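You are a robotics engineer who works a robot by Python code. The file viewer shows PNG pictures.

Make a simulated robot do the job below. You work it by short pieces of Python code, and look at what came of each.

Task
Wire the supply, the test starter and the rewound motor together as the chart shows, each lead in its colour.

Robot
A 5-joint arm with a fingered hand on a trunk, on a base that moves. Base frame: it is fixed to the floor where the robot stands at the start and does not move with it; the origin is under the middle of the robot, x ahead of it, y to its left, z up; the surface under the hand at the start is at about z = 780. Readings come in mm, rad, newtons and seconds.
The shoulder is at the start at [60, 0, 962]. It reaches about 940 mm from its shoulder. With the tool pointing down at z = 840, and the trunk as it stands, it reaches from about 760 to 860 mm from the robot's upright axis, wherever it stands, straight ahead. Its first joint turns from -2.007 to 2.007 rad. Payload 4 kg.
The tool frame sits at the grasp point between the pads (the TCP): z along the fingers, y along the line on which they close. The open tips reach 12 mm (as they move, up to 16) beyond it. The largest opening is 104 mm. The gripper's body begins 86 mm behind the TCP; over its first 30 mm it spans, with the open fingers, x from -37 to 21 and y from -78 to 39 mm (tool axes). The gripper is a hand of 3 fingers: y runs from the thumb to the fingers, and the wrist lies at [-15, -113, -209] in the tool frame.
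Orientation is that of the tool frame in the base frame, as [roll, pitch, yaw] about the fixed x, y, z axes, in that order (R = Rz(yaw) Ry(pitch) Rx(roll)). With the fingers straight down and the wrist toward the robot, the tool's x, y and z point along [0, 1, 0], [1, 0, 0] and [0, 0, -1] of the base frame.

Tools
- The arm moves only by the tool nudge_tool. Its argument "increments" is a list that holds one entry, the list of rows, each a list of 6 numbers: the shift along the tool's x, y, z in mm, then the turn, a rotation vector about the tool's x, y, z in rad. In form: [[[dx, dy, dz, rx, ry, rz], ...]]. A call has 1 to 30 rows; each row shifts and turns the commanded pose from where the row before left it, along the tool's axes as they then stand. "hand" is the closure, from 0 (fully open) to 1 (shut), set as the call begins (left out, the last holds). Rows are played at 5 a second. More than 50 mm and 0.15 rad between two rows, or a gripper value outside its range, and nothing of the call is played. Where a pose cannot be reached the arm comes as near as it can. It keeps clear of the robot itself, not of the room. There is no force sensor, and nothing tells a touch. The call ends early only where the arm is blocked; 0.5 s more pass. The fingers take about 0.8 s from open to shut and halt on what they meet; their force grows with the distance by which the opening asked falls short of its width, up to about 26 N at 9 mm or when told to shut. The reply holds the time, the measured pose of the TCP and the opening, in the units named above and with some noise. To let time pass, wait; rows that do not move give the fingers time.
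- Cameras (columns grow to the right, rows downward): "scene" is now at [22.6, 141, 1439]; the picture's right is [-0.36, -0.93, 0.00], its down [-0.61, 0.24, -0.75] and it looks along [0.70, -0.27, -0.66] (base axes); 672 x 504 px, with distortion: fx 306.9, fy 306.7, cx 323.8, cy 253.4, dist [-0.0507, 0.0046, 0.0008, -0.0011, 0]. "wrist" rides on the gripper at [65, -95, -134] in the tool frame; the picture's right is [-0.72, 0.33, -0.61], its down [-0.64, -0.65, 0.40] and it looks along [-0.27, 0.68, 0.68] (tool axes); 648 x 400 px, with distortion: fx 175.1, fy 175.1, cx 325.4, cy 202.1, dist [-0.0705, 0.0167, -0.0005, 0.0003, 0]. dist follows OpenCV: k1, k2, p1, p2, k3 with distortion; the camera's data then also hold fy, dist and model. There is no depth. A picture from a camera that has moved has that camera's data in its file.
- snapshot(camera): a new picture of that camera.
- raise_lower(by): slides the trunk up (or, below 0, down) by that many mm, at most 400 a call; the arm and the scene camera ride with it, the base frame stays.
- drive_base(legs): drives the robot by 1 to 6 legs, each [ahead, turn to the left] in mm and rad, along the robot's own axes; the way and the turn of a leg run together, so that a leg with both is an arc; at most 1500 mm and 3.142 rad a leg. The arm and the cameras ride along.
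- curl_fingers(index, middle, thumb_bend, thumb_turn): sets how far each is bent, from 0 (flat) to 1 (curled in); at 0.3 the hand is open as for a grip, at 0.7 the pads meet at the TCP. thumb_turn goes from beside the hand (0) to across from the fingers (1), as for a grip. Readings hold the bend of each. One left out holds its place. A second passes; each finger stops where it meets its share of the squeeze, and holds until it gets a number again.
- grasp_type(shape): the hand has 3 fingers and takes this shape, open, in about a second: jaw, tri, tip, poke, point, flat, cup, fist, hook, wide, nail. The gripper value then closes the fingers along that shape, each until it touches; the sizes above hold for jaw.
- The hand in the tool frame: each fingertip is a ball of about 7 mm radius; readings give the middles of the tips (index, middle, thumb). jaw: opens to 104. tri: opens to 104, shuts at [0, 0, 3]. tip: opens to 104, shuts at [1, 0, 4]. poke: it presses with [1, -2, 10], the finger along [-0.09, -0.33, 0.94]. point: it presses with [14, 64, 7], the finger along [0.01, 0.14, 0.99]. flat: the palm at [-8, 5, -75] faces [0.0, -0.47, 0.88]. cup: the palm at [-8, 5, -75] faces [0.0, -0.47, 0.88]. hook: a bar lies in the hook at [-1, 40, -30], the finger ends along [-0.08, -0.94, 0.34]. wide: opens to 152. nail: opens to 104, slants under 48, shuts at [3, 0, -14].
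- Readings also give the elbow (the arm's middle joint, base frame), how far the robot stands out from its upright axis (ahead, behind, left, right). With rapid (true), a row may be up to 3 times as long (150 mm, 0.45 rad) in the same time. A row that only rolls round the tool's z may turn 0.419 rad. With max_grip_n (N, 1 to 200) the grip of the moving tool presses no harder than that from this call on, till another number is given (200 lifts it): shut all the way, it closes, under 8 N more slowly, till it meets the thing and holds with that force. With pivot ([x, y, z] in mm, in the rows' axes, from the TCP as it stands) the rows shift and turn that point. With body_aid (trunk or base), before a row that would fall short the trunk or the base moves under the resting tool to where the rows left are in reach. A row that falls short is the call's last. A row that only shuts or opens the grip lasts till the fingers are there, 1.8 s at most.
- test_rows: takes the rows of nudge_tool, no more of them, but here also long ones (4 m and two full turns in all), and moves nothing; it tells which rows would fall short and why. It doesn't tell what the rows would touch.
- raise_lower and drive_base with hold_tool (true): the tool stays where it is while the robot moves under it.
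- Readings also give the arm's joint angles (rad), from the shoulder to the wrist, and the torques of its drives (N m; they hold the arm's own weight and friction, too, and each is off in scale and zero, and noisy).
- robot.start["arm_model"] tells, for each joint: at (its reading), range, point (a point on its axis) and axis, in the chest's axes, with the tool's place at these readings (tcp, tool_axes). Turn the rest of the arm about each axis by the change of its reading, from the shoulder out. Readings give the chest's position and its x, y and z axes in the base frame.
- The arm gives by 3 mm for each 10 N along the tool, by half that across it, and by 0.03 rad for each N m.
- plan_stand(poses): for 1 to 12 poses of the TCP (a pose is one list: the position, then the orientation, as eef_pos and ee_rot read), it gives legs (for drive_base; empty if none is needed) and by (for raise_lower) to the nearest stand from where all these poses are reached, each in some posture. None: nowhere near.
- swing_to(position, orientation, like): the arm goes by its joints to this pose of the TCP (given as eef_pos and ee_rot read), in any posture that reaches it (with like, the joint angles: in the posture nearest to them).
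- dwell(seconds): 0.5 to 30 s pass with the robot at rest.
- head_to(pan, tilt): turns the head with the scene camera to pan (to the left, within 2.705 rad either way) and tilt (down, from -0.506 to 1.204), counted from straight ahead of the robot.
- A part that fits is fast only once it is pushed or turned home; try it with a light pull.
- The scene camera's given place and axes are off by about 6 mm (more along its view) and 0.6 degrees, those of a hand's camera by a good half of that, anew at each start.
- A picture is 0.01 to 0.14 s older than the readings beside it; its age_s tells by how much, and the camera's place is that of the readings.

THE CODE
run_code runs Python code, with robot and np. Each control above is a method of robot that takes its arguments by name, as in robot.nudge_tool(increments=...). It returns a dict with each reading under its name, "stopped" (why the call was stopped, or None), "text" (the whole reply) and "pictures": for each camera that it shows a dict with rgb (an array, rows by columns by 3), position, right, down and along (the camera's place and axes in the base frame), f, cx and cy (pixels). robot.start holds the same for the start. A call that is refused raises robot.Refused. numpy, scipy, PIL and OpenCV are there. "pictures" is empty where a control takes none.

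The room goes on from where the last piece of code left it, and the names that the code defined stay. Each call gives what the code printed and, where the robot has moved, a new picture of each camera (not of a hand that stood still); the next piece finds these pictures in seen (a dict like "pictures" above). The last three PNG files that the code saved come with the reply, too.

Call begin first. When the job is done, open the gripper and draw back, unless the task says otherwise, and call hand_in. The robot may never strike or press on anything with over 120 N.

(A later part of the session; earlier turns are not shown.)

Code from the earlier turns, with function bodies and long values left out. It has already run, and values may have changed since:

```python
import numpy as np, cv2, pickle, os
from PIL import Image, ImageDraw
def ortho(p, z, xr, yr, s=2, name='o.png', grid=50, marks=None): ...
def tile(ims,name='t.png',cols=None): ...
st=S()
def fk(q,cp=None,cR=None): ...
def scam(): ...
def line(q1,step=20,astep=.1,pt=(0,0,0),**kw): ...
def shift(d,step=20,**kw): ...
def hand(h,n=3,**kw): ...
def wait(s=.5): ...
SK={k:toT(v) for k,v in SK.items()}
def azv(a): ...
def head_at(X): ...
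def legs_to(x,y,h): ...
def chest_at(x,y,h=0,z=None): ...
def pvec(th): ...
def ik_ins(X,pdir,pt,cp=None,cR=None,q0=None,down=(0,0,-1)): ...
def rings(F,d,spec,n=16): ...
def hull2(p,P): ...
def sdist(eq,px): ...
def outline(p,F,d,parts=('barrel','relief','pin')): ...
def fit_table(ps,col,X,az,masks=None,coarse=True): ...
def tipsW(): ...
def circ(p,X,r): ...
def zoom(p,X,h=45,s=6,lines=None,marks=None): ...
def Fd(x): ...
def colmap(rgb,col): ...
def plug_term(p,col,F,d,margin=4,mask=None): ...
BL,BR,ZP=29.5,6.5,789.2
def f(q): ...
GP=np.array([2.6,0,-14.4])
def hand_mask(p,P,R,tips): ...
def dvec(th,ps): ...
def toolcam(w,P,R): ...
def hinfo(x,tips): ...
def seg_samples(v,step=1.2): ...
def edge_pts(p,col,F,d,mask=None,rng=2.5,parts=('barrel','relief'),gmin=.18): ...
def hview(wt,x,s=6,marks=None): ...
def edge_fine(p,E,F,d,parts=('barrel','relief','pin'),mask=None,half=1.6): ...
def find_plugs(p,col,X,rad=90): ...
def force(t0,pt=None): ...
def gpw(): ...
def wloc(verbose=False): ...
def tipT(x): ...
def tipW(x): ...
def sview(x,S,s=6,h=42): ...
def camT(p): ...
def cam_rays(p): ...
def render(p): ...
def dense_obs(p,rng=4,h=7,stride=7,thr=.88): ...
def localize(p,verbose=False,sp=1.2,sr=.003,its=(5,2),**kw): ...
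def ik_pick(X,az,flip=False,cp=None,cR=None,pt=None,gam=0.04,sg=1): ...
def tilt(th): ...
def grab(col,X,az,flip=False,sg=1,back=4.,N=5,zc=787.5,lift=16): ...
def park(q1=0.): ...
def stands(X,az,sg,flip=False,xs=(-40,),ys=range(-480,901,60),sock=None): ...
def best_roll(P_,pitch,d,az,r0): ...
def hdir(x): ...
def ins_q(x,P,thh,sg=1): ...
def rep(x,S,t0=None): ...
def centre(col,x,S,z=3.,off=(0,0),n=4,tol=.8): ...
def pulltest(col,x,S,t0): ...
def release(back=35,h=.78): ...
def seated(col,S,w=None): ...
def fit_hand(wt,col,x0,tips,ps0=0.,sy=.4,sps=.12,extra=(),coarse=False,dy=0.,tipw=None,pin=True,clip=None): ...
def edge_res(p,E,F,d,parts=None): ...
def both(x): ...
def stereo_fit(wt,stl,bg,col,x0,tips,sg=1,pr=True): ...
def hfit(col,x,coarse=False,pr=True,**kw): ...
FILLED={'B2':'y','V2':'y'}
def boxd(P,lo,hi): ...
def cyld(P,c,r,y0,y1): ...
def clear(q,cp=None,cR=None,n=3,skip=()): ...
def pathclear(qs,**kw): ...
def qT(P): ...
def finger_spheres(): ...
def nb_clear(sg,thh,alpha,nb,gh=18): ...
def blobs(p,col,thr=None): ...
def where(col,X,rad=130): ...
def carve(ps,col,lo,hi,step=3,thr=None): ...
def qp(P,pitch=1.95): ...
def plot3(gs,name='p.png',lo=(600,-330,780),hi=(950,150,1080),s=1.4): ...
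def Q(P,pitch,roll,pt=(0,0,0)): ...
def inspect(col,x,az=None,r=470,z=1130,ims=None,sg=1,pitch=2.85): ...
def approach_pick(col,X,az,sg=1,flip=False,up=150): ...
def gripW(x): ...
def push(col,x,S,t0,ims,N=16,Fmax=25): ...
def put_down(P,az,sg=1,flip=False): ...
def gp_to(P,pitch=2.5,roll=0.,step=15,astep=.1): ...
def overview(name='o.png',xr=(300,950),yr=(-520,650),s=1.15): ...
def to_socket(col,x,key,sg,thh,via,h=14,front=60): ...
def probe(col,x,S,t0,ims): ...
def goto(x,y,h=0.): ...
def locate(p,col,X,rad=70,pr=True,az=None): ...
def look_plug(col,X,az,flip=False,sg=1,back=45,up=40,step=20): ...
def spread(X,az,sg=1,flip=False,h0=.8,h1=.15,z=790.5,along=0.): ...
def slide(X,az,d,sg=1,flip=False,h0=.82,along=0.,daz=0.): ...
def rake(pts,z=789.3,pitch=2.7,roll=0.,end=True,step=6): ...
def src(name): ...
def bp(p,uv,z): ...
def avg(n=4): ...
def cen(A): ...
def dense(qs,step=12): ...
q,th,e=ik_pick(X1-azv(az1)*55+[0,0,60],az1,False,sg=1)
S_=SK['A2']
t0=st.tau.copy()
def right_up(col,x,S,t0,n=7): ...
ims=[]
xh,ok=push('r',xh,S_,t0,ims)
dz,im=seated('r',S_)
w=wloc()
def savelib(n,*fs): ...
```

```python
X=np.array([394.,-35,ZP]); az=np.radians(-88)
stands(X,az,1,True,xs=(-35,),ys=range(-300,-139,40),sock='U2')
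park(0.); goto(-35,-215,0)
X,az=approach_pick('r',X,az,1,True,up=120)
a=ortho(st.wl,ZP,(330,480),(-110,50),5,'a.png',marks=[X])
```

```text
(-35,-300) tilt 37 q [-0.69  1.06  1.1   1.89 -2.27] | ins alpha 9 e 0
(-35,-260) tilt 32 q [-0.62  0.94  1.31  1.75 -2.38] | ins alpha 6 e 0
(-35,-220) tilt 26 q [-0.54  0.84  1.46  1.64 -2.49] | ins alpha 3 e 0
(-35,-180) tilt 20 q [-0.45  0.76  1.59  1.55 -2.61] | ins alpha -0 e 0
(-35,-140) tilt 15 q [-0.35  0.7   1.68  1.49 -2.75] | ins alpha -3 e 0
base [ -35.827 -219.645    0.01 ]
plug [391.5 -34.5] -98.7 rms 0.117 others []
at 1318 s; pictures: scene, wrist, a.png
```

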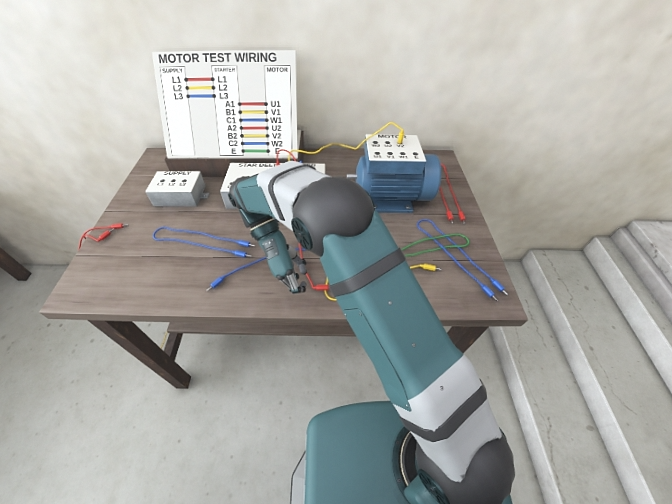

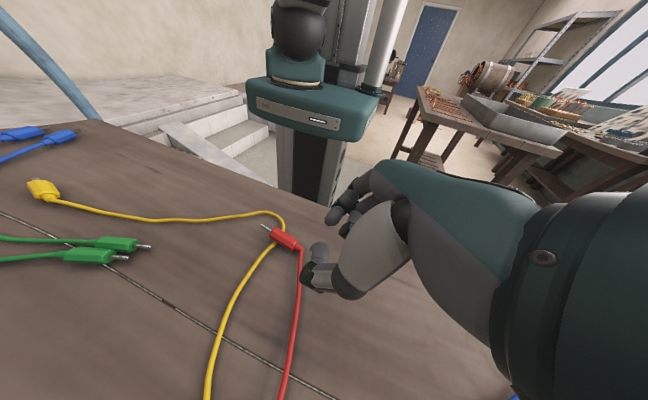

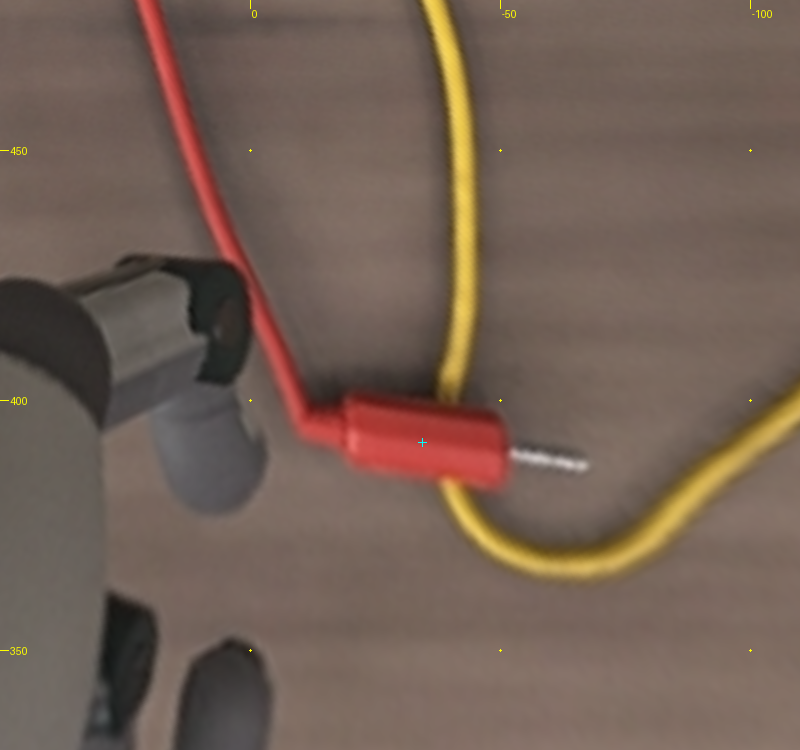

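```python
X=np.array([393.,-34.3,ZP]); az=np.radians(-92)
xh=grab('r',X,az,True,1,back=5,zc=788.)
if xh is not None:
    hand(1.0,2,max_grip_n=10); shift([15,0,40],10); wait(); xh=hfit('r',xh); tile([hview(st.wt,xh,6)],'t.png')
```

```text
tilt 31 at [ 0.7  2.1 -1.7] F [-0.3  0.9  2.8] None
th 24.2 psi -0.0 face 19.1 off [ 0.3 -1.  -0.6] tip [35.7 -2.6 -0.4] 0.17 63 w 7.1
th 23.5 psi -0.0 face 19.0 off [ 0.4 -0.9 -1. ] tip [35.9 -2.8 -0.9] 0.18 64 w 7.0
at 1329 s; pictures: scene, wrist, t.png
```

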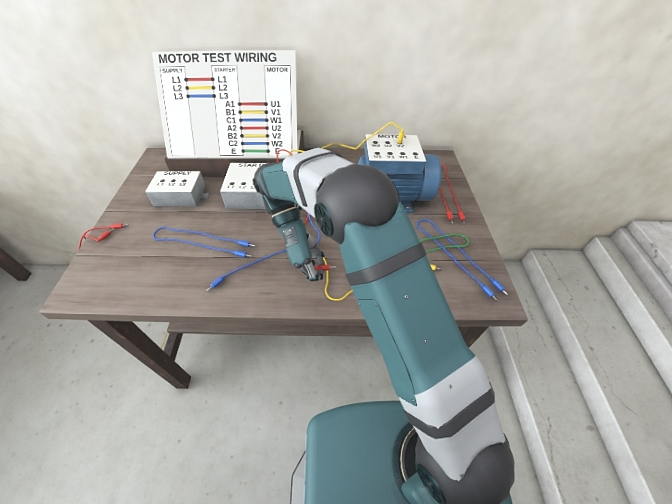

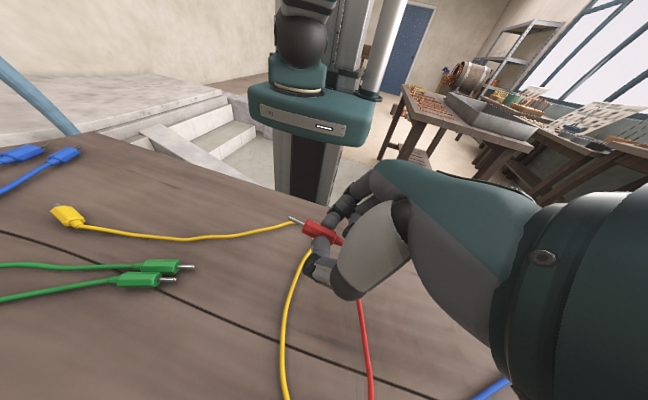

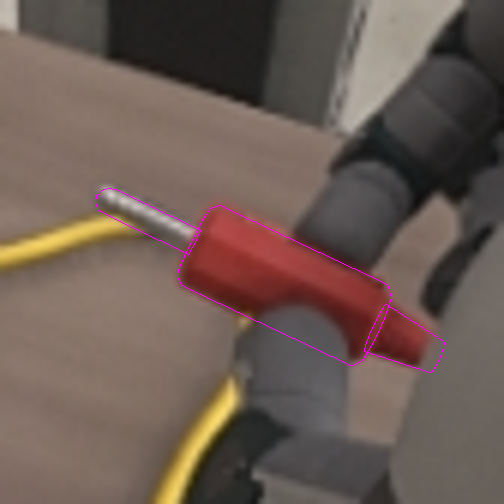

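```python
hand(1.0,2,max_grip_n=13)
gp_to([470,-60,920],3.5,-2.0,15,.1); gp_to([510,-100,1020],2.85,-.9,15,.1); wait(); xh=hfit('r',xh,True)
ims=[]; xh=inspect('r',xh,np.radians(12),r=510,z=1100,ims=ims,sg=1); tile(ims,'t.png')
S_=SK['U2']
for thh in (10,14,18,22,26):
    print(thh,clear(ins_q(xh,S_+[0,0,-16],thh,1)),clear(ins_q(xh,S_+[-60,0,14],thh,1)))
```

```text
th 25.9 psi 0.0 face 18.4 off [ 0.3 -0.9 -0.6] tip [34.9 -2.3  0.6] 0.23 65 w 7.3
stereo th 21.1 psi -2.1 face 19.2 off [ 0.4 -1.1 -1. ] tip [36.8 -3.8 -2.3] res 10.8 195
 landmarks 263 238 roll 0.0
10 [(9, 'thenar', 'tbox'), (17, 'thIP', 'plugV2'), (46, 'thIP', 'motor')] [(42, 'thIP', 'tbox'), (74, 'iDIP', 'plugV2'), (78, 'iDIP', 'motor')]
14 [(13, 'thenar2', 'tbox'), (15, 'thIP', 'plugV2'), (46, 'thIP', 'motor')] [(43, 'thIP', 'tbox'), (71, 'iDIP', 'plugV2'), (78, 'iDIP', 'motor')]
18 [(13, 'thIP', 'plugV2'), (13, 'thIP', 'tbox'), (47, 'thIP', 'motor')] [(43, 'thIP', 'tbox'), (68, 'iDIP', 'plugV2'), (78, 'iDIP', 'motor')]
22 [(10, 'thIP', 'plugV2'), (14, 'iDIP', 'tbox'), (47, 'thIP', 'motor')] [(44, 'iDIP', 'tbox'), (66, 'iDIP', 'plugV2'), (78, 'iDIP', 'motor')]
26 [(8, 'thIP', 'plugV2'), (14, 'iDIP', 'tbox'), (47, 'thIP', 'motor')] [(44, 'iDIP', 'tbox'), (63, 'iDIP', 'plugV2'), (78, 'iDIP', 'motor')]
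at 1344 s; pictures: scene, wrist, t.png
```

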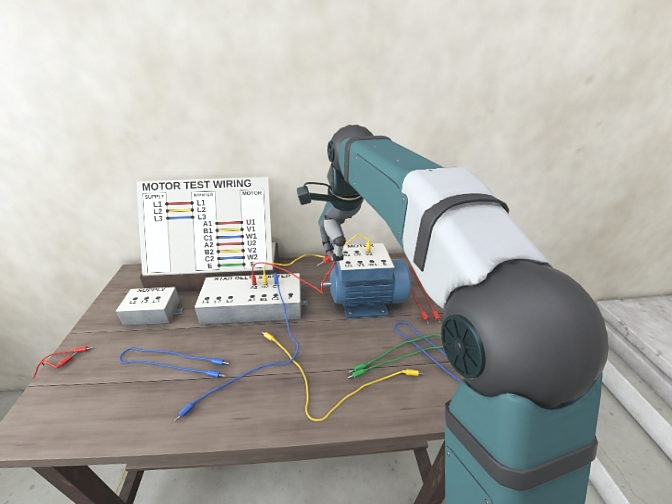

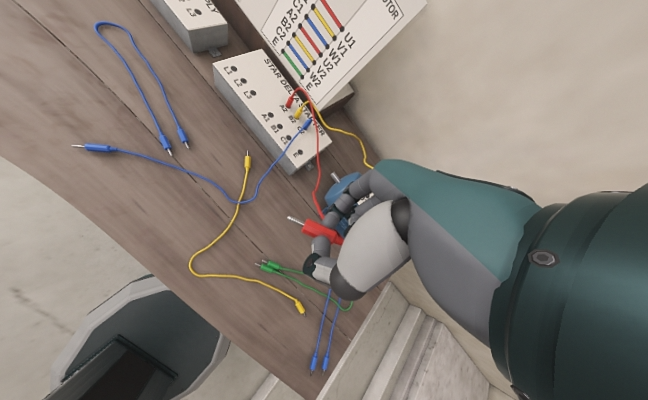

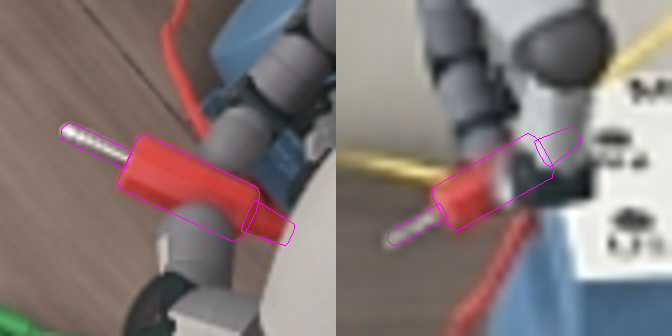

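```python
xh=to_socket('r',xh,'U2',1,21,[600,-190,1030]); ims=[sview(xh,S_,6)]; head_at(S_); wait(); ims.append(zoom(scam(),S_+[0,60,0],63,4)); tile(ims,'t.png')
```

```text
clear (90, 'thIP', 'table')
th 18.8 psi -2.1 face 19.4 off [ 0.1 -1.2 -0.5] tip [37.2 -3.8 -3.5] 0.21 63 w 7.3
clear (50, 'thIP', 'tbox')
clear (18, 'thIP', 'plugV2') final [(10, 'thIP', 'plugV2'), (14, 'thIP', 'tbox'), (47, 'thIP', 'motor')]
th 18.6 psi -2.1 face 19.1 off [ 0.1 -1.2 -0.5] tip [37.  -3.8 -3.7] 0.25 64 w 7.3
 tip [ 0.9  1.4 15.8] dir [-0.05 -0.01] th 19 F None w 7.3 nl 391 fit 0.25/64
at 1357 s; pictures: scene, wrist, t.png
```

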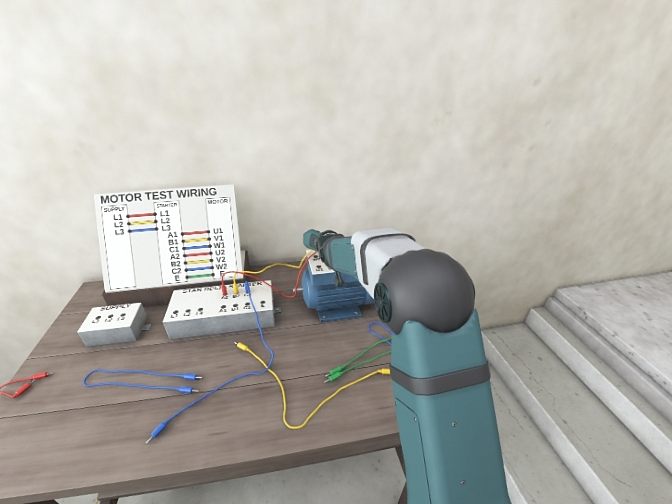

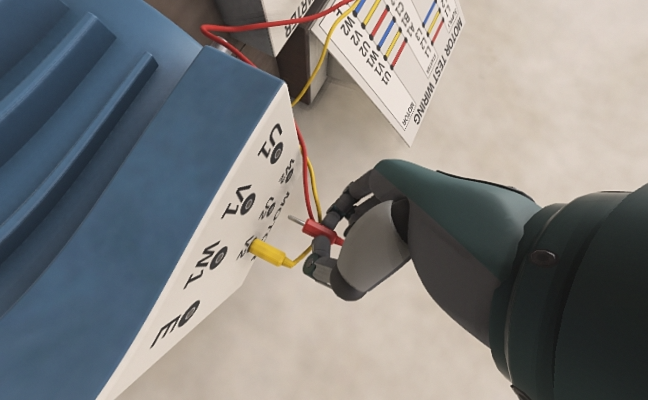

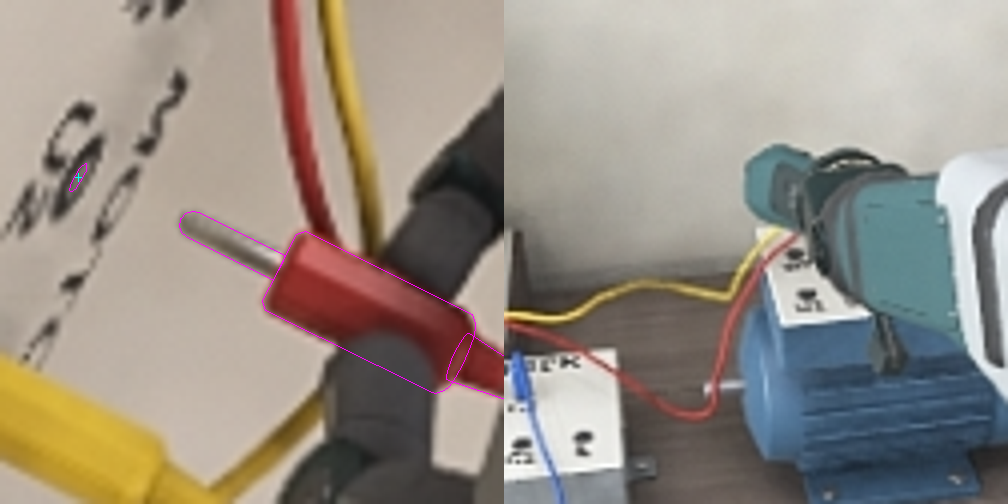

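```python
code='''
def right_up(col,x,S,t0,n=7):
    for i in range(n):
        lat=(S-gripW(x))[:2]; nl=np.linalg.norm(lat); F=force(t0)
        if nl<3: break
        lat=lat*min(.8,2.5/nl); shift([lat[0],lat[1],-.9 if F[2]<3 else (.3 if F[2]>6 else -.2)]); x=hfit(col,x,pr=False); T=rep(x,S,t0)
        if np.linalg.norm(T[:2])>3.5: print('tip slid out'); break
    return x
def seat(col,x,key,ims):
    S=SK[key]; x=centre(col,x,S,z=5); t0=st.tau.copy(); st.t0=t0; x,inn=probe(col,x,S,t0,ims)
    if not inn:
        if tipW(x)[2]-S[2]>-1.5: print('NOT IN THE MOUTH'); return x,False
        x=right_up(col,x,S,t0)
        if tipW(x)[2]-S[2]>-3.2: print('NOT IN'); return x,False
    x,ok=push(col,x,S,t0,ims)
    if ok: ok=pulltest(col,x,S,t0); print('holds',ok)
    return x,ok
def leave(col,key,ims,d=(-35,0,25)):
    S=SK[key]; release(); st.ps=None; shift(d,10); wait(); dz,im=seated(col,S); print('seat',round(dz,1)); FILLED[key]=col; ims.append(im); shift([-70,0,60],20); wait(); ims.append(zoom(wloc(),S+[0,0,18],42,4))
'''
open('/workdir/runs/start0/lib25.py','w').write(code); exec(code)
ims=[]; xh,ok=seat('r',xh,'U2',ims); tile(ims,'t.png')
```

```text
tip [-0.4  0.7  5.4] dir [-0.06 -0.  ] th 18 F None w 7.3 nl 313 fit 0.21/64
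 tip [-1.   0.2  5.4] dir [-0.07  0.01] th 17 F None w 7.3 nl 315 fit 0.25/63
 tip [0.6 0.2 4.5] dir [-0.07  0.  ] th 17 F None w 7.3 nl 310 fit 0.20/64
 tip [ 0.9 -0.1  2.8] dir [-0.06 -0.  ] th 18 F [-0.3 -0.5  0.4] w 7.3 nl 300 fit 0.17/64
 tip [ 1.1 -0.1  0.6] dir [-0.06 -0.  ] th 18 F [-0.1 -0.2  0.3] w 7.3 nl 281 fit 0.22/63
 tip [ 1.4 -0.  -1.6] dir [-0.06 -0.01] th 18 F [-0.1 -0.3  0.2] w 7.3 nl 269 fit 0.22/64
 tip [ 1.   0.1 -3. ] dir [-0.06 -0.  ] th 18 F [-1.2 -0.6  0.7] w 7.3 nl 259 fit 0.18/64
 tip [ 1.7 -0.2 -4.2] dir [-0.05 -0.01] th 19 F [ 0.5 -0.3  1.9] w 7.3 nl 253 fit 0.17/64
 tip [ 0.8 -0.1 -4.9] dir [-0.09  0.02] th 16 F [0.3 0.3 2.8] w 5.9 nl 239 fit 0.20/61
 tip [ 2.1 -0.8 -7.5] dir [-0.05 -0.01] th 19 F [0.9 0.7 3.4] w 5.6 nl 217 fit 0.19/63
 tip [-0.3 -1.1 -9.8] dir [-0.02 -0.02] th 20 F [4.7 1.8 4.6] w 5.3 nl 201 fit 0.18/62
 tip [ -0.5  -1.1 -11.2] dir [-0.04 -0.01] th 20 F [3.2 1.7 6.5] w 5.3 nl 193 fit 0.24/62
 tip [ -0.5  -1.  -12. ] dir [-0.03 -0.01] th 20 F [3.4 1.5 9.6] w 5.3 nl 192 fit 0.18/62
 tip [  0.6  -0.9 -12.3] dir [-0.01 -0.03] th 21 F [ 2.1 -0.1 11.5] w 5.3 nl 191 fit 0.19/60
 tip [  0.8  -1.  -14.7] dir [-0.02 -0.02] th 21 F [1.8 0.3 9.8] w 5.3 nl 184 fit 0.21/58
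 tip [  0.3  -1.3 -16.5] dir [-0.02 -0.02] th 21 F [ 3.8  0.2 12. ] w 5.3 nl 180 fit 0.17/58
 tip [ -0.   -1.1 -16.4] dir [-0.02 -0.02] th 21 F [ 4.5  0.2 15. ] w 5.3 nl 180 fit 0.15/56
 tip [ -1.7  -1.  -16.9] dir [-0.06  0.  ] th 18 F [ 3.5  0.6 -6. ] w 5.1 nl 184 fit 0.22/64
holds True
at 1374 s; pictures: scene, wrist, t.png
```

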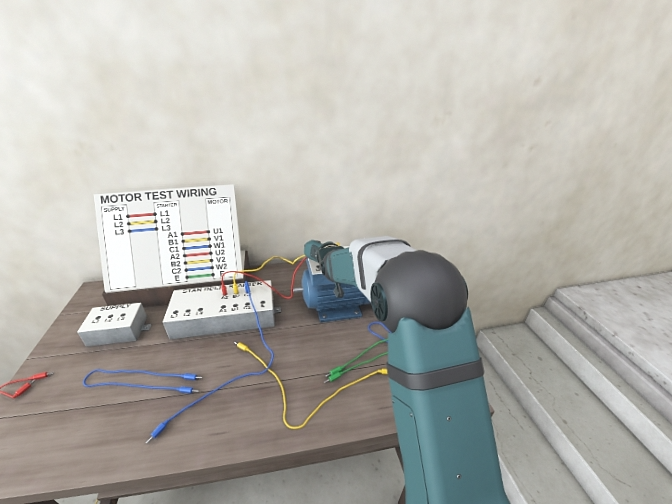

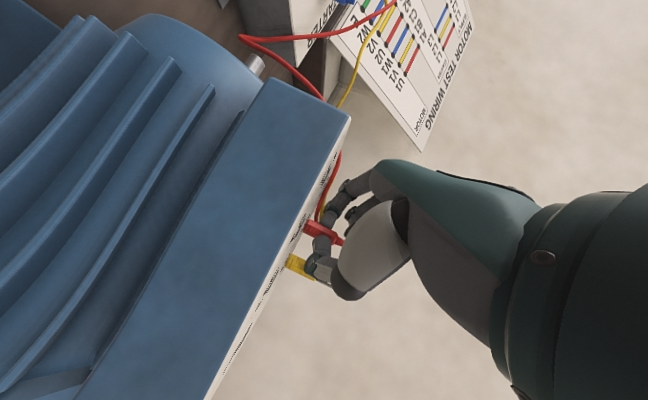

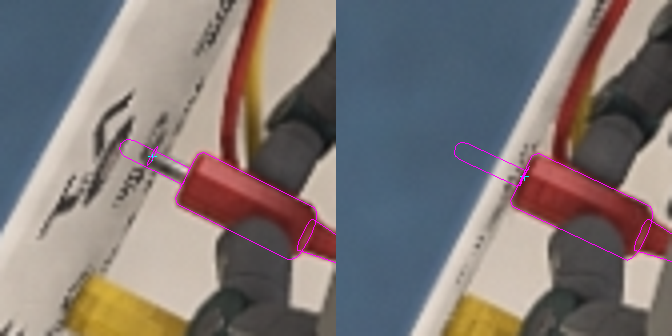

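```python
ims=[]; leave('r','U2',ims); tile(ims,'t.png')
ws=[st.wl]
gp_to([560,-100,1080],2.3,.3,20,.12); wait(); ws.append(wloc()); park(1.0); head_at([700,-100,850]); wait(); sc,n=localize(scam()); ws.append(sc); zoom(sc,np.array([760,-80,900.]),90,6).save('a.png')
gr=carve(ws[1:],'r',(600,-300,800),(900,150,1060)); gy=carve(ws[1:],'y',(600,-300,800),(900,150,1060)); plot3([(gr,'red'),(gy,'orange')],'p.png')
```

```text
seat -0.6
at 1390 s; pictures: scene, wrist, t.png, a.png, p.png
```

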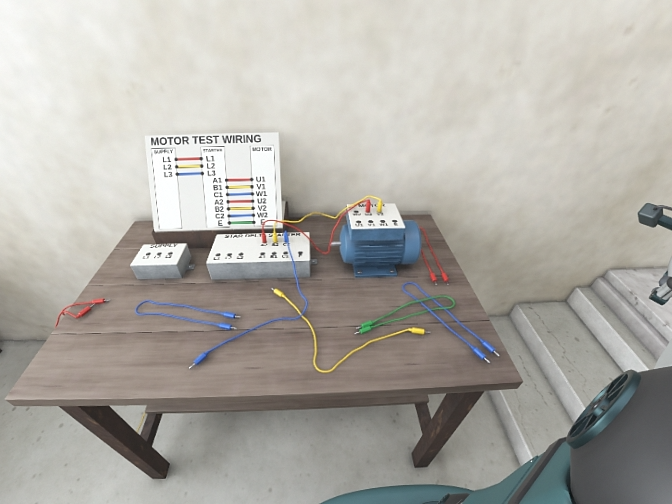

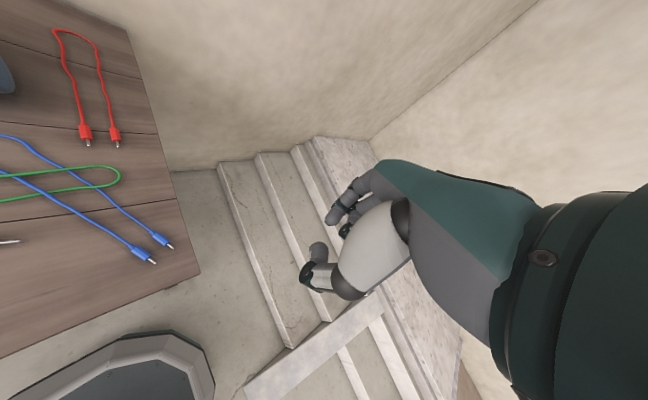

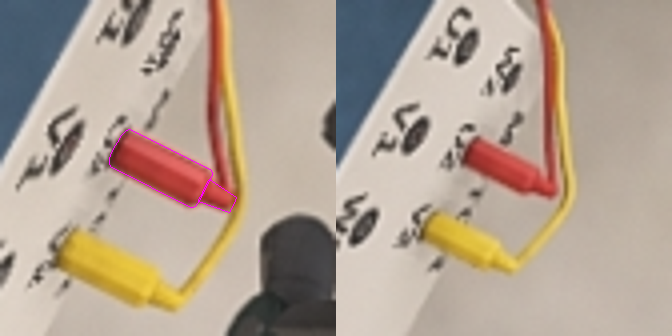

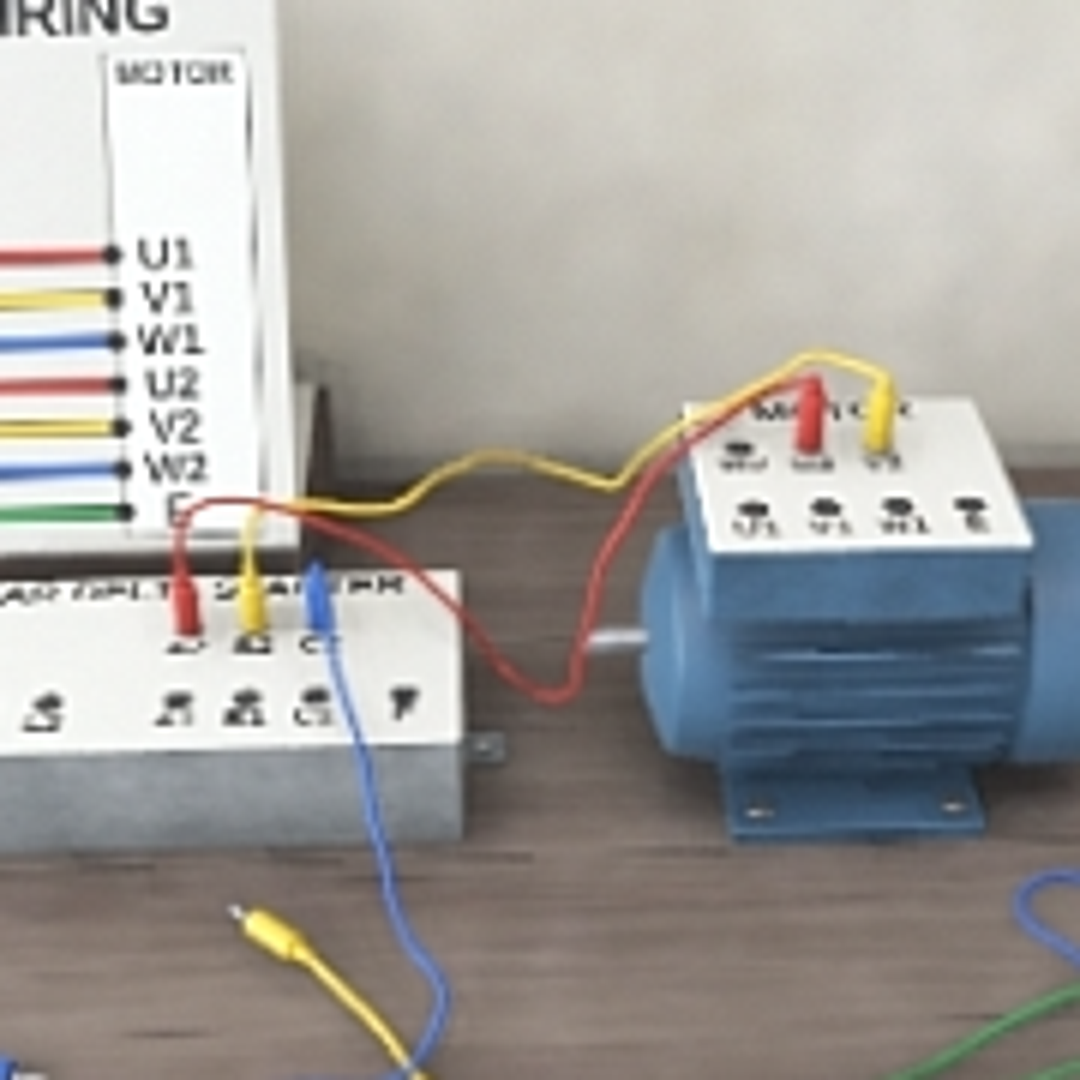

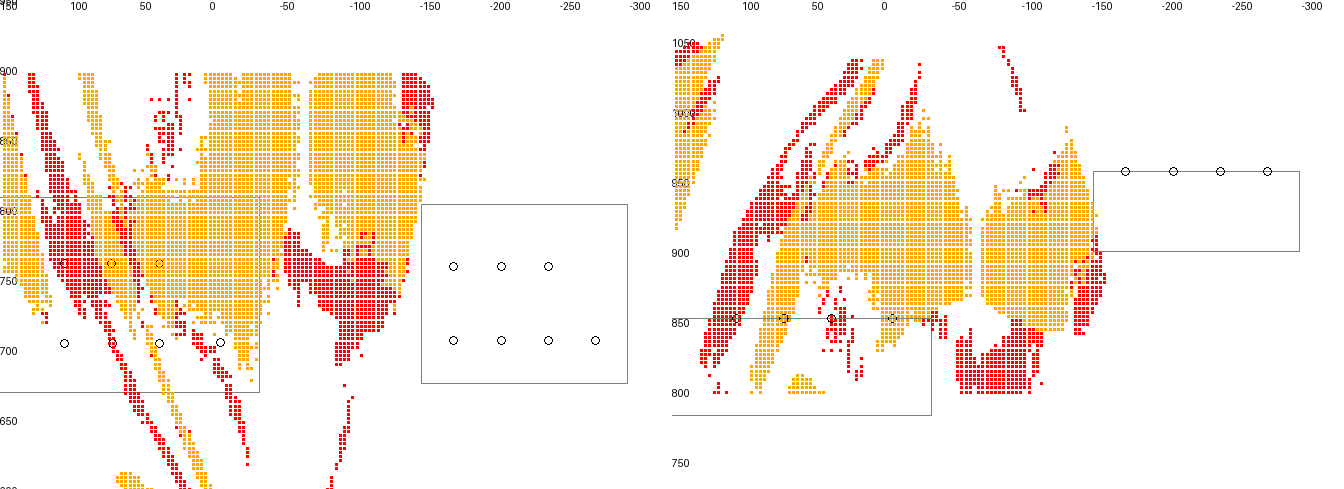

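```python
gr=carve([ws[0],sc],'r',(680,-230,900),(830,-60,1040),step=2); gy=carve([ws[0],sc],'y',(680,-260,900),(860,-60,1040),step=2)
for nm,g in (('r',gr),('y',gy)):
    for y in range(-200,-99,12):
        m=g[abs(g[:,1]-y)<1.5]
        if len(m): print(nm,y,np.median(m,0).round(),m.std(0).round(),len(m))
X=np.array([400.,225,ZP]); X,az,e=locate(sc,'b',X,30,az=np.radians(145))
stands(X,az,1,False,xs=(-80,-35,20),ys=range(-400,200,50),sock='W2')
```

```text
r -200 [ 706. -200.  998.] [16.  0. 14.] 67
r -176 [ 778. -176.  972.] [12.  0.  5.] 84
r -164 [ 772. -164.  968.] [11.  0.  5.] 83
r -152 [ 764. -152.  964.] [9. 0. 4.] 50
r -140 [ 759. -140.  952.] [5. 0. 3.] 14
r -128 [ 758. -128.  940.] [15.  0. 14.] 67
r -116 [ 741. -116.  922.] [9. 0. 3.] 70
r -104 [ 742. -104.  901.] [28.  0.  2.] 22
y -200 [ 771. -200.  996.] [8. 0. 3.] 34
y -188 [ 774. -188.  986.] [10.  0.  4.] 50
y -176 [ 774. -176.  978.] [11.  0.  4.] 62
y -164 [ 778. -164.  970.] [11.  0.  5.] 57
y -152 [ 782. -152.  959.] [8. 0. 4.] 40
y -140 [ 788. -140.  948.] [7. 0. 3.] 32
y -128 [ 795. -128.  930.] [5. 0. 4.] 36
y -116 [ 808. -116.  902.] [6. 0. 3.] 5
y -104 [ 795. -104.  913.] [14.  0.  8.] 38
plug [401.3 225.1] 140.5 rms 0.065 others []
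(-80,-400) tilt 3 q [-0.95  0.99  1.09  0.37  0.09] | ins alpha 18 e 0
(-80,-350) tilt 1 q [-0.91  0.86  1.33  0.26  0.04] | ins alpha 14 e 0
(-80,-300) tilt -1 q [-0.87  0.76  1.53  0.17 -0.02] | ins alpha 11 e 0
(-80,-250) tilt -3 q [-0.82  0.67  1.7   0.09 -0.08] | ins alpha 7 e 0
(-80,-200) tilt -5 q [-0.77  0.59  1.84  0.02 -0.14] | ins alpha 4 e 0
(-80,-150) tilt -8 q [-0.71  0.52  1.98 -0.05 -0.22] | ins alpha -0 e 0
(-80,-100) tilt -11 q [-0.64  0.45  2.1  -0.12 -0.3 ] | ins alpha -4 e 0
(-80,-50) tilt -15 q [-0.57  0.39  2.21 -0.19 -0.4 ] | ins alpha -7 e 0
(-80,0) tilt -19 q [-0.49  0.34  2.31 -0.27 -0.5 ] | ins alpha -11 e 0
(-80,50) tilt -25 q [-0.4   0.31  2.41 -0.36 -0.62] | ins alpha -14 e 0
(-80,100) tilt -31 q [-0.3   0.28  2.49 -0.49 -0.75] | ins alpha -18 e 0
(-35,-400) tilt 5 q [-1.    0.91  1.25  0.29  0.15] | ins alpha 19 e 0
(-35,-350) tilt 4 q [-0.96  0.79  1.47  0.19  0.1 ] | ins alpha 15 e 0
(-35,-300) tilt 2 q [-0.92  0.69  1.66  0.11  0.05] | ins alpha 11 e 0
(-35,-250) tilt -0 q [-0.87  0.6   1.82  0.03 -0.01] | ins alpha 8 e 0
(-35,-200) tilt -3 q [-0.82  0.52  1.96 -0.03 -0.08] | ins alpha 4 e 0
(-35,-150) tilt -6 q [-0.76  0.45  2.1  -0.1  -0.15] | ins alpha -0 e 0
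(-35,-100) tilt -9 q [-0.69  0.38  2.22 -0.16 -0.24] | ins alpha -4 e 0
(-35,-50) tilt -12 q [-0.62  0.32  2.33 -0.22 -0.34] | ins alpha -8 e 0
(-35,0) tilt -17 q [-0.53  0.27  2.43 -0.3  -0.45] | ins alpha -12 e 0
(-35,50) tilt -22 q [-0.44  0.23  2.53 -0.39 -0.57] | ins alpha -15 e 0
(20,-400) tilt 8 q [-1.06  0.83  1.42  0.2   0.23] | ins alpha 20 e 0
(20,-350) tilt 7 q [-1.03  0.72  1.62  0.11  0.18] | ins alpha 16 e 0
(20,-300) tilt 5 q [-0.99  0.62  1.79  0.04  0.13] | ins alpha 12 e 0
(20,-250) tilt 3 q [-0.94  0.54  1.95 -0.03  0.08] | ins alpha 8 e 0
(20,-200) tilt 0 q [-0.89  0.45  2.09 -0.09  0.01] | ins alpha 4 e 0
(20,-150) tilt -2 q [-0.83  0.38  2.23 -0.15 -0.06] | ins alpha -0 e 0
(20,-100) tilt -5 q [-0.76  0.31  2.35 -0.2  -0.15] | ins alpha -4 e 0
(20,-50) tilt -9 q [-0.68  0.24  2.46 -0.26 -0.25] | ins alpha -8 e 0
at 1390 s; pictures: none, as the robot has not moved
```

```python
code='''
def pivot(col,x,P,az,sg=1,flip=False,N=5,ims=None):
    """sets the held plug flat on the bench at P with the pin along az, under a light pinch, so that it turns in the pinch"""
    P=np.array([P[0],P[1],790.]); q,th,e=ik_pick(P+[0,0,22],az,flip,sg=sg); assert e<1,(q,e); line(q,12,.08,pt=GP); hand(1.0,2,max_grip_n=N); wait(); t0=st.tau.copy()
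    for h in (8,1.):
        q,th,e=ik_pick(P+[0,0,h],az,flip,sg=sg); assert e<1,(q,e); line(q,4,pt=GP)
    wait(); print('pivot: tilt %.0f'%tilt(th),force(t0).round(1),st.w); hand(1.0,2,max_grip_n=13); shift([0,0,20],8); wait()
    mid=(st.tips[0]+st.tips[2])/2; return hfit(col,np.r_[mid+pvec(th)*(BL/2+4),th,0],True)
'''
open('/workdir/runs/start0/lib25.py','a').write(code); exec(code)
park(0.); goto(-20,-160,0)
X,az=approach_pick('b',X,az,1,False,up=130)
xh=grab('b',X,az,False,1,back=4)
a2=az-np.radians(30); print(tilt(ik_pick(X,a2,False)[1]))
xh=pivot('b',xh,X[:2]+[10,-10],a2); tile([hview(st.wt,xh,6)],'t.png')
```

```text
base [ -17.886 -161.015   -0.006]
plug [401.4 225.7] 142.5 rms 0.068 others []
tilt -6 at [-0.5  0.5 -1.4] F [-0.   0.1  0.3] 96
th -6.1 psi -0.0 face 18.5 off [ 0.  -0.9  0.2] tip [ 37.5  -2.5 -18.5] 0.07 63 w 8.4
18.00080497337994
pivot: tilt 17 [ 1.3  1.5 -0.9] 8.4
th 2.9 psi -0.1 face 17.5 off [-0.  -1.   0.6] tip [ 37.3  -2.7 -12.6] 0.11 61 w 6.3
at 1419 s; pictures: scene, wrist, t.png
```

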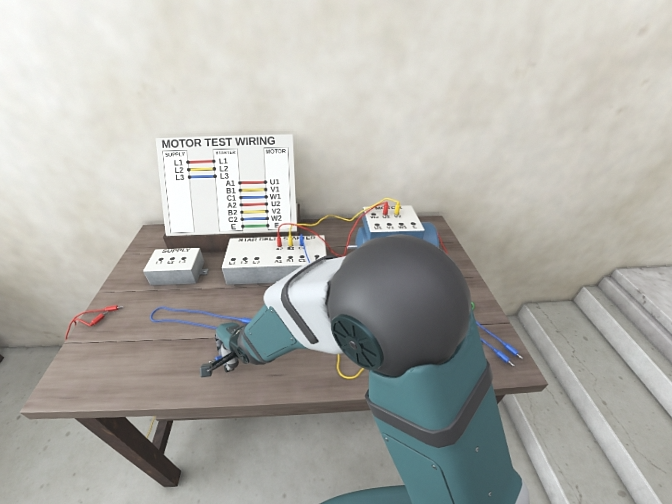

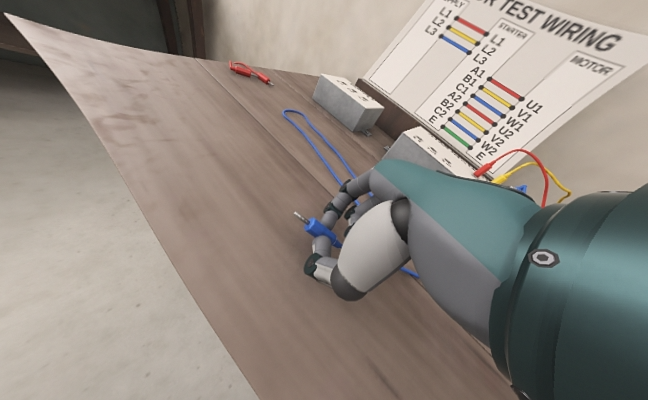

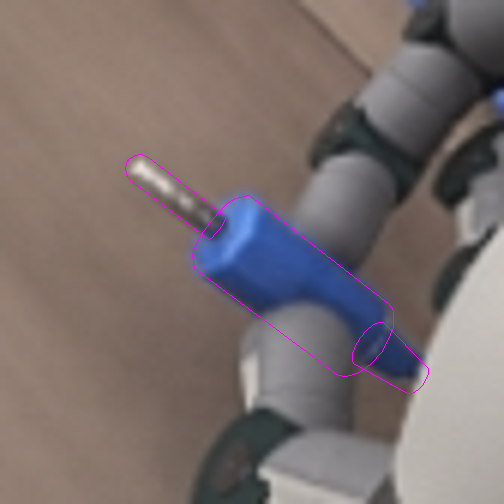

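```python
P=np.array([425.,190,ZP]); a2=np.radians(101); print(tilt(ik_pick(P,a2,False)[1]))
hand(1.0,2,max_grip_n=5); put_down(P,a2,1,False)
X,az,w=look_plug('b',P,a2,False,1); print(tilt(ik_pick(X,az,False)[1]))
a=ortho(w,ZP,(330,560),(80,300),4,'a.png',marks=[X])
```

```text
24.71454292377247
down [ 2.   1.8 -0.5]
plug [420.3 200.5] 99.8 rms 0.048 others []
27.430109451565496
at 1429 s; pictures: scene, wrist, a.png
```

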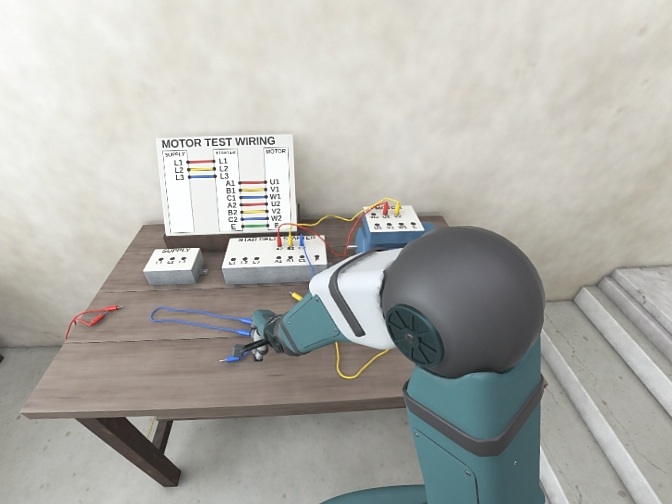

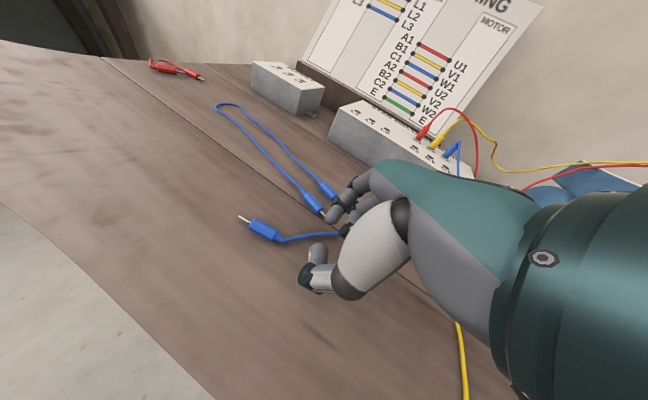

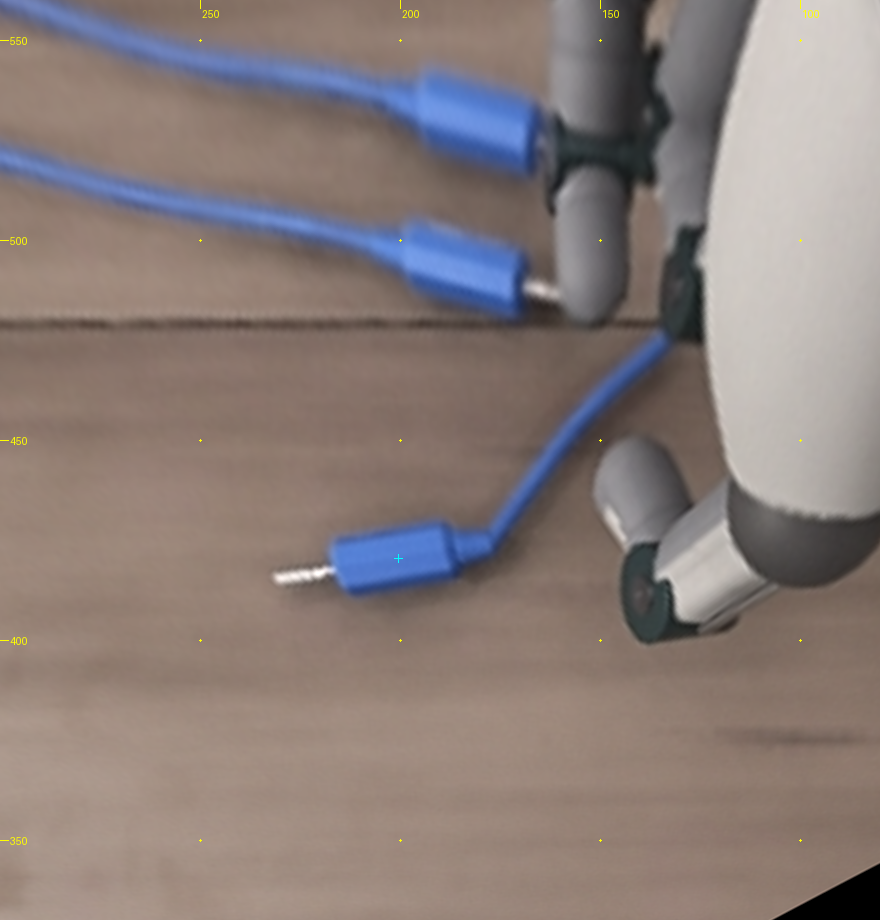

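```python
xh=grab('b',X,az,False,1,back=4)
hand(1.0,2,max_grip_n=13); shift([0,0,70],12); gp_to([450,100,980],2.6,.3,18,.1)
ims=[]; xh=inspect('b',xh,np.radians(8),r=480,z=1110,ims=ims,sg=1); tile(ims,'t.png')
S_=SK['W2']
for thh in (14,18,22,26):
    print(thh,clear(ins_q(xh,S_+[0,0,-16],thh,1)),clear(ins_q(xh,S_+[-60,0,14],thh,1)))
```

```text
tilt 27 at [-0.1  0.1 -0.5] F [0.1 0.2 2.7] 256
th 25.3 psi -0.0 face 19.0 off [-0.1 -1.   0.3] tip [33.9 -3.   1.6] 0.23 57 w 7.5
stereo th 26.6 psi -1.9 face 18.9 off [-0.6 -0.7  1.2] tip [33.9 -3.9  2.7] res 13.4 210
 landmarks 291 261 roll 0.0
14 [(11, 'thenar2', 'tbox'), (21, 'thIP', 'plugU2'), (43, 'thIP', 'plugV2')] [(42, 'thIP', 'tbox'), (75, 'iDIP', 'plugU2'), (77, 'iDIP', 'motor')]
18 [(12, 'thIP', 'tbox'), (19, 'thIP', 'plugU2'), (41, 'thIP', 'plugV2')] [(43, 'thIP', 'tbox'), (72, 'iDIP', 'plugU2'), (77, 'iDIP', 'motor')]
22 [(13, 'thIP', 'tbox'), (17, 'thIP', 'plugU2'), (39, 'thIP', 'plugV2')] [(43, 'thIP', 'tbox'), (69, 'iDIP', 'plugU2'), (78, 'iDIP', 'motor')]
26 [(13, 'thIP', 'tbox'), (15, 'thIP', 'plugU2'), (38, 'thIP', 'plugV2')] [(44, 'thIP', 'tbox'), (66, 'iDIP', 'plugU2'), (78, 'iDIP', 'motor')]
at 1449 s; pictures: scene, wrist, t.png
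```

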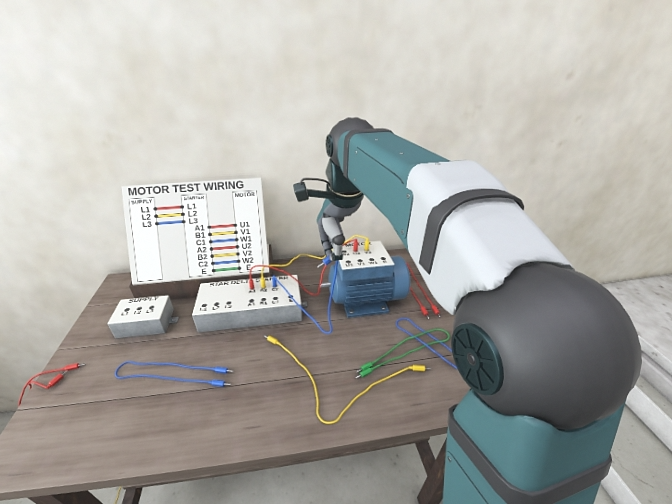

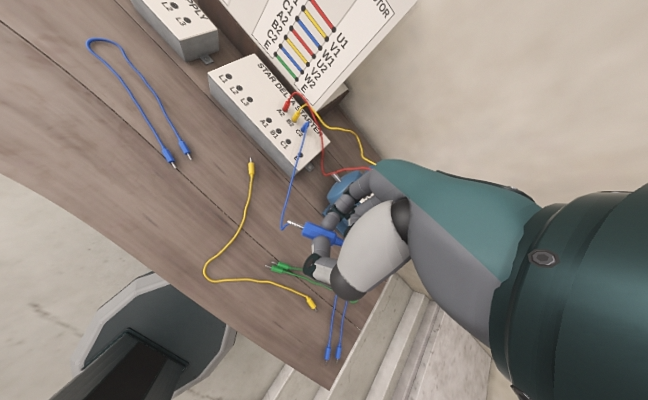

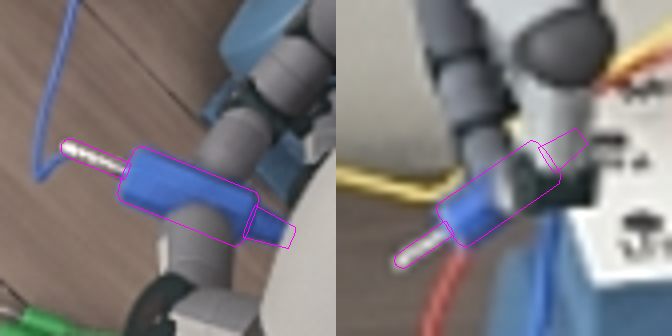

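```python
gp_to([520,-240,1165],2.4,0.2,18,.1)
q=ins_q(xh,[520,-240,1135],24,1); print(q.round(2),fk(q)[0]); line(q,15,.08,pt=GP); wait(); xh=hfit('b',xh,True); head_at([650,-150,1000]); wait()
```

```text
Traceback (most recent call last):
  File "code150", line 2, in <module>
    q=ins_q(xh,[520,-240,1135],24,1); print(q.round(2),fk(q)[0]); line(q,15,.08,pt=GP); wait(); xh=hfit('b',xh,True); head_at([650,-150,1000]); wait()
AssertionError: (array([ 0.111, -0.294,  2.06 ,  0.149, -1.308]), np.float64(10.8860695587546))
at 1452 s; pictures: scene, wrist
```

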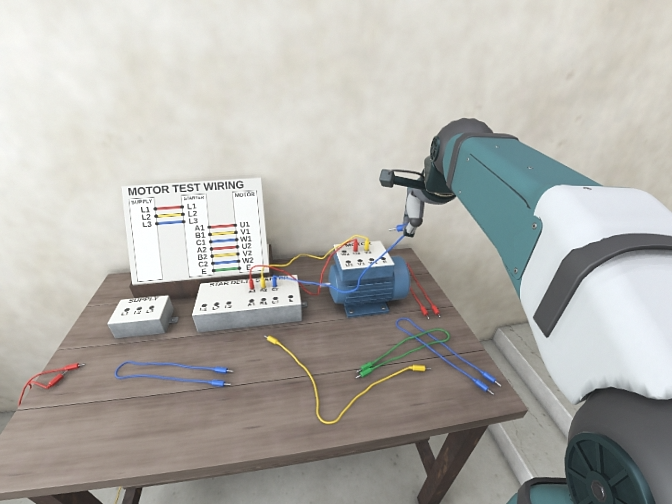

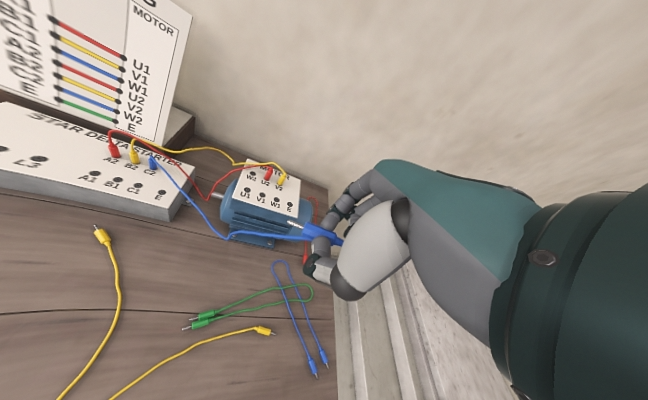

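```python
q=ins_q(xh,[555,-255,1115],24,1); print(q.round(2),fk(q)[0]); line(q,15,.08,pt=GP); wait(); xh=hfit('b',xh,True); head_at([650,-150,1000]); wait()
```

```text
[ 0.13 -0.21  2.05  0.06 -1.31] [ 565.588 -260.7   1147.064]
th 24.6 psi -1.9 face 18.8 off [-0.7 -0.7  1.6] tip [34.2 -3.9  1.9] 0.19 57 w 6.3
at 1460 s; pictures: scene, wrist
```

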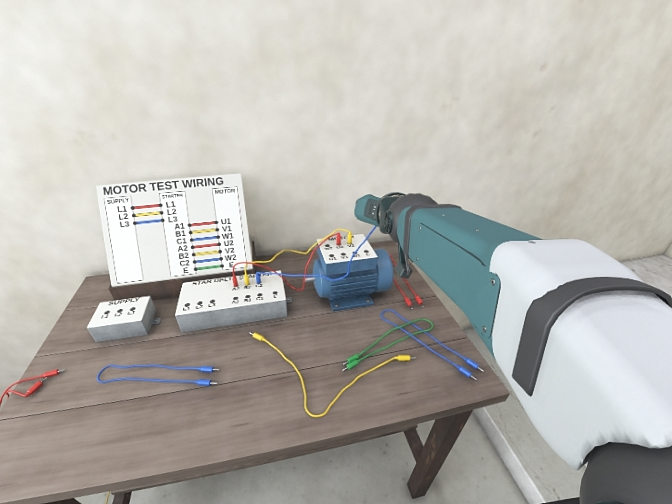

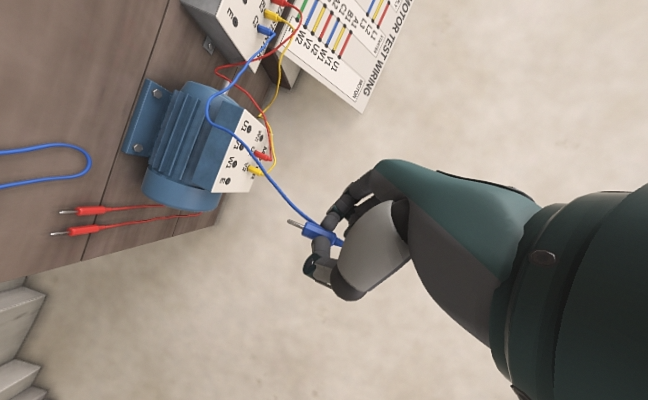

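```python
for P in ([640,-140,1130],[740,-90,1110],[740,-110,1040]): line(ins_q(xh,P,24,1),15,.08,pt=GP)
wait(); xh=hfit('b',xh,True); w1=st.wl
line(ins_q(xh,[715,-165,1000],24,1),12,.08,pt=GP); wait(); xh=hfit('b',xh,True); Image.fromarray(w1['rgb']).save('a.png')
```

```text
th 21.3 psi -1.9 face 18.8 off [-0.9 -0.7  2.2] tip [34.9 -3.9  0.7] 0.21 55 w 6.2
th 21.7 psi -1.9 face 18.8 off [-1.  -0.7  2.5] tip [34.6 -3.9  1.2] 0.17 57 w 6.2
at 1469 s; pictures: scene, wrist, a.png
```

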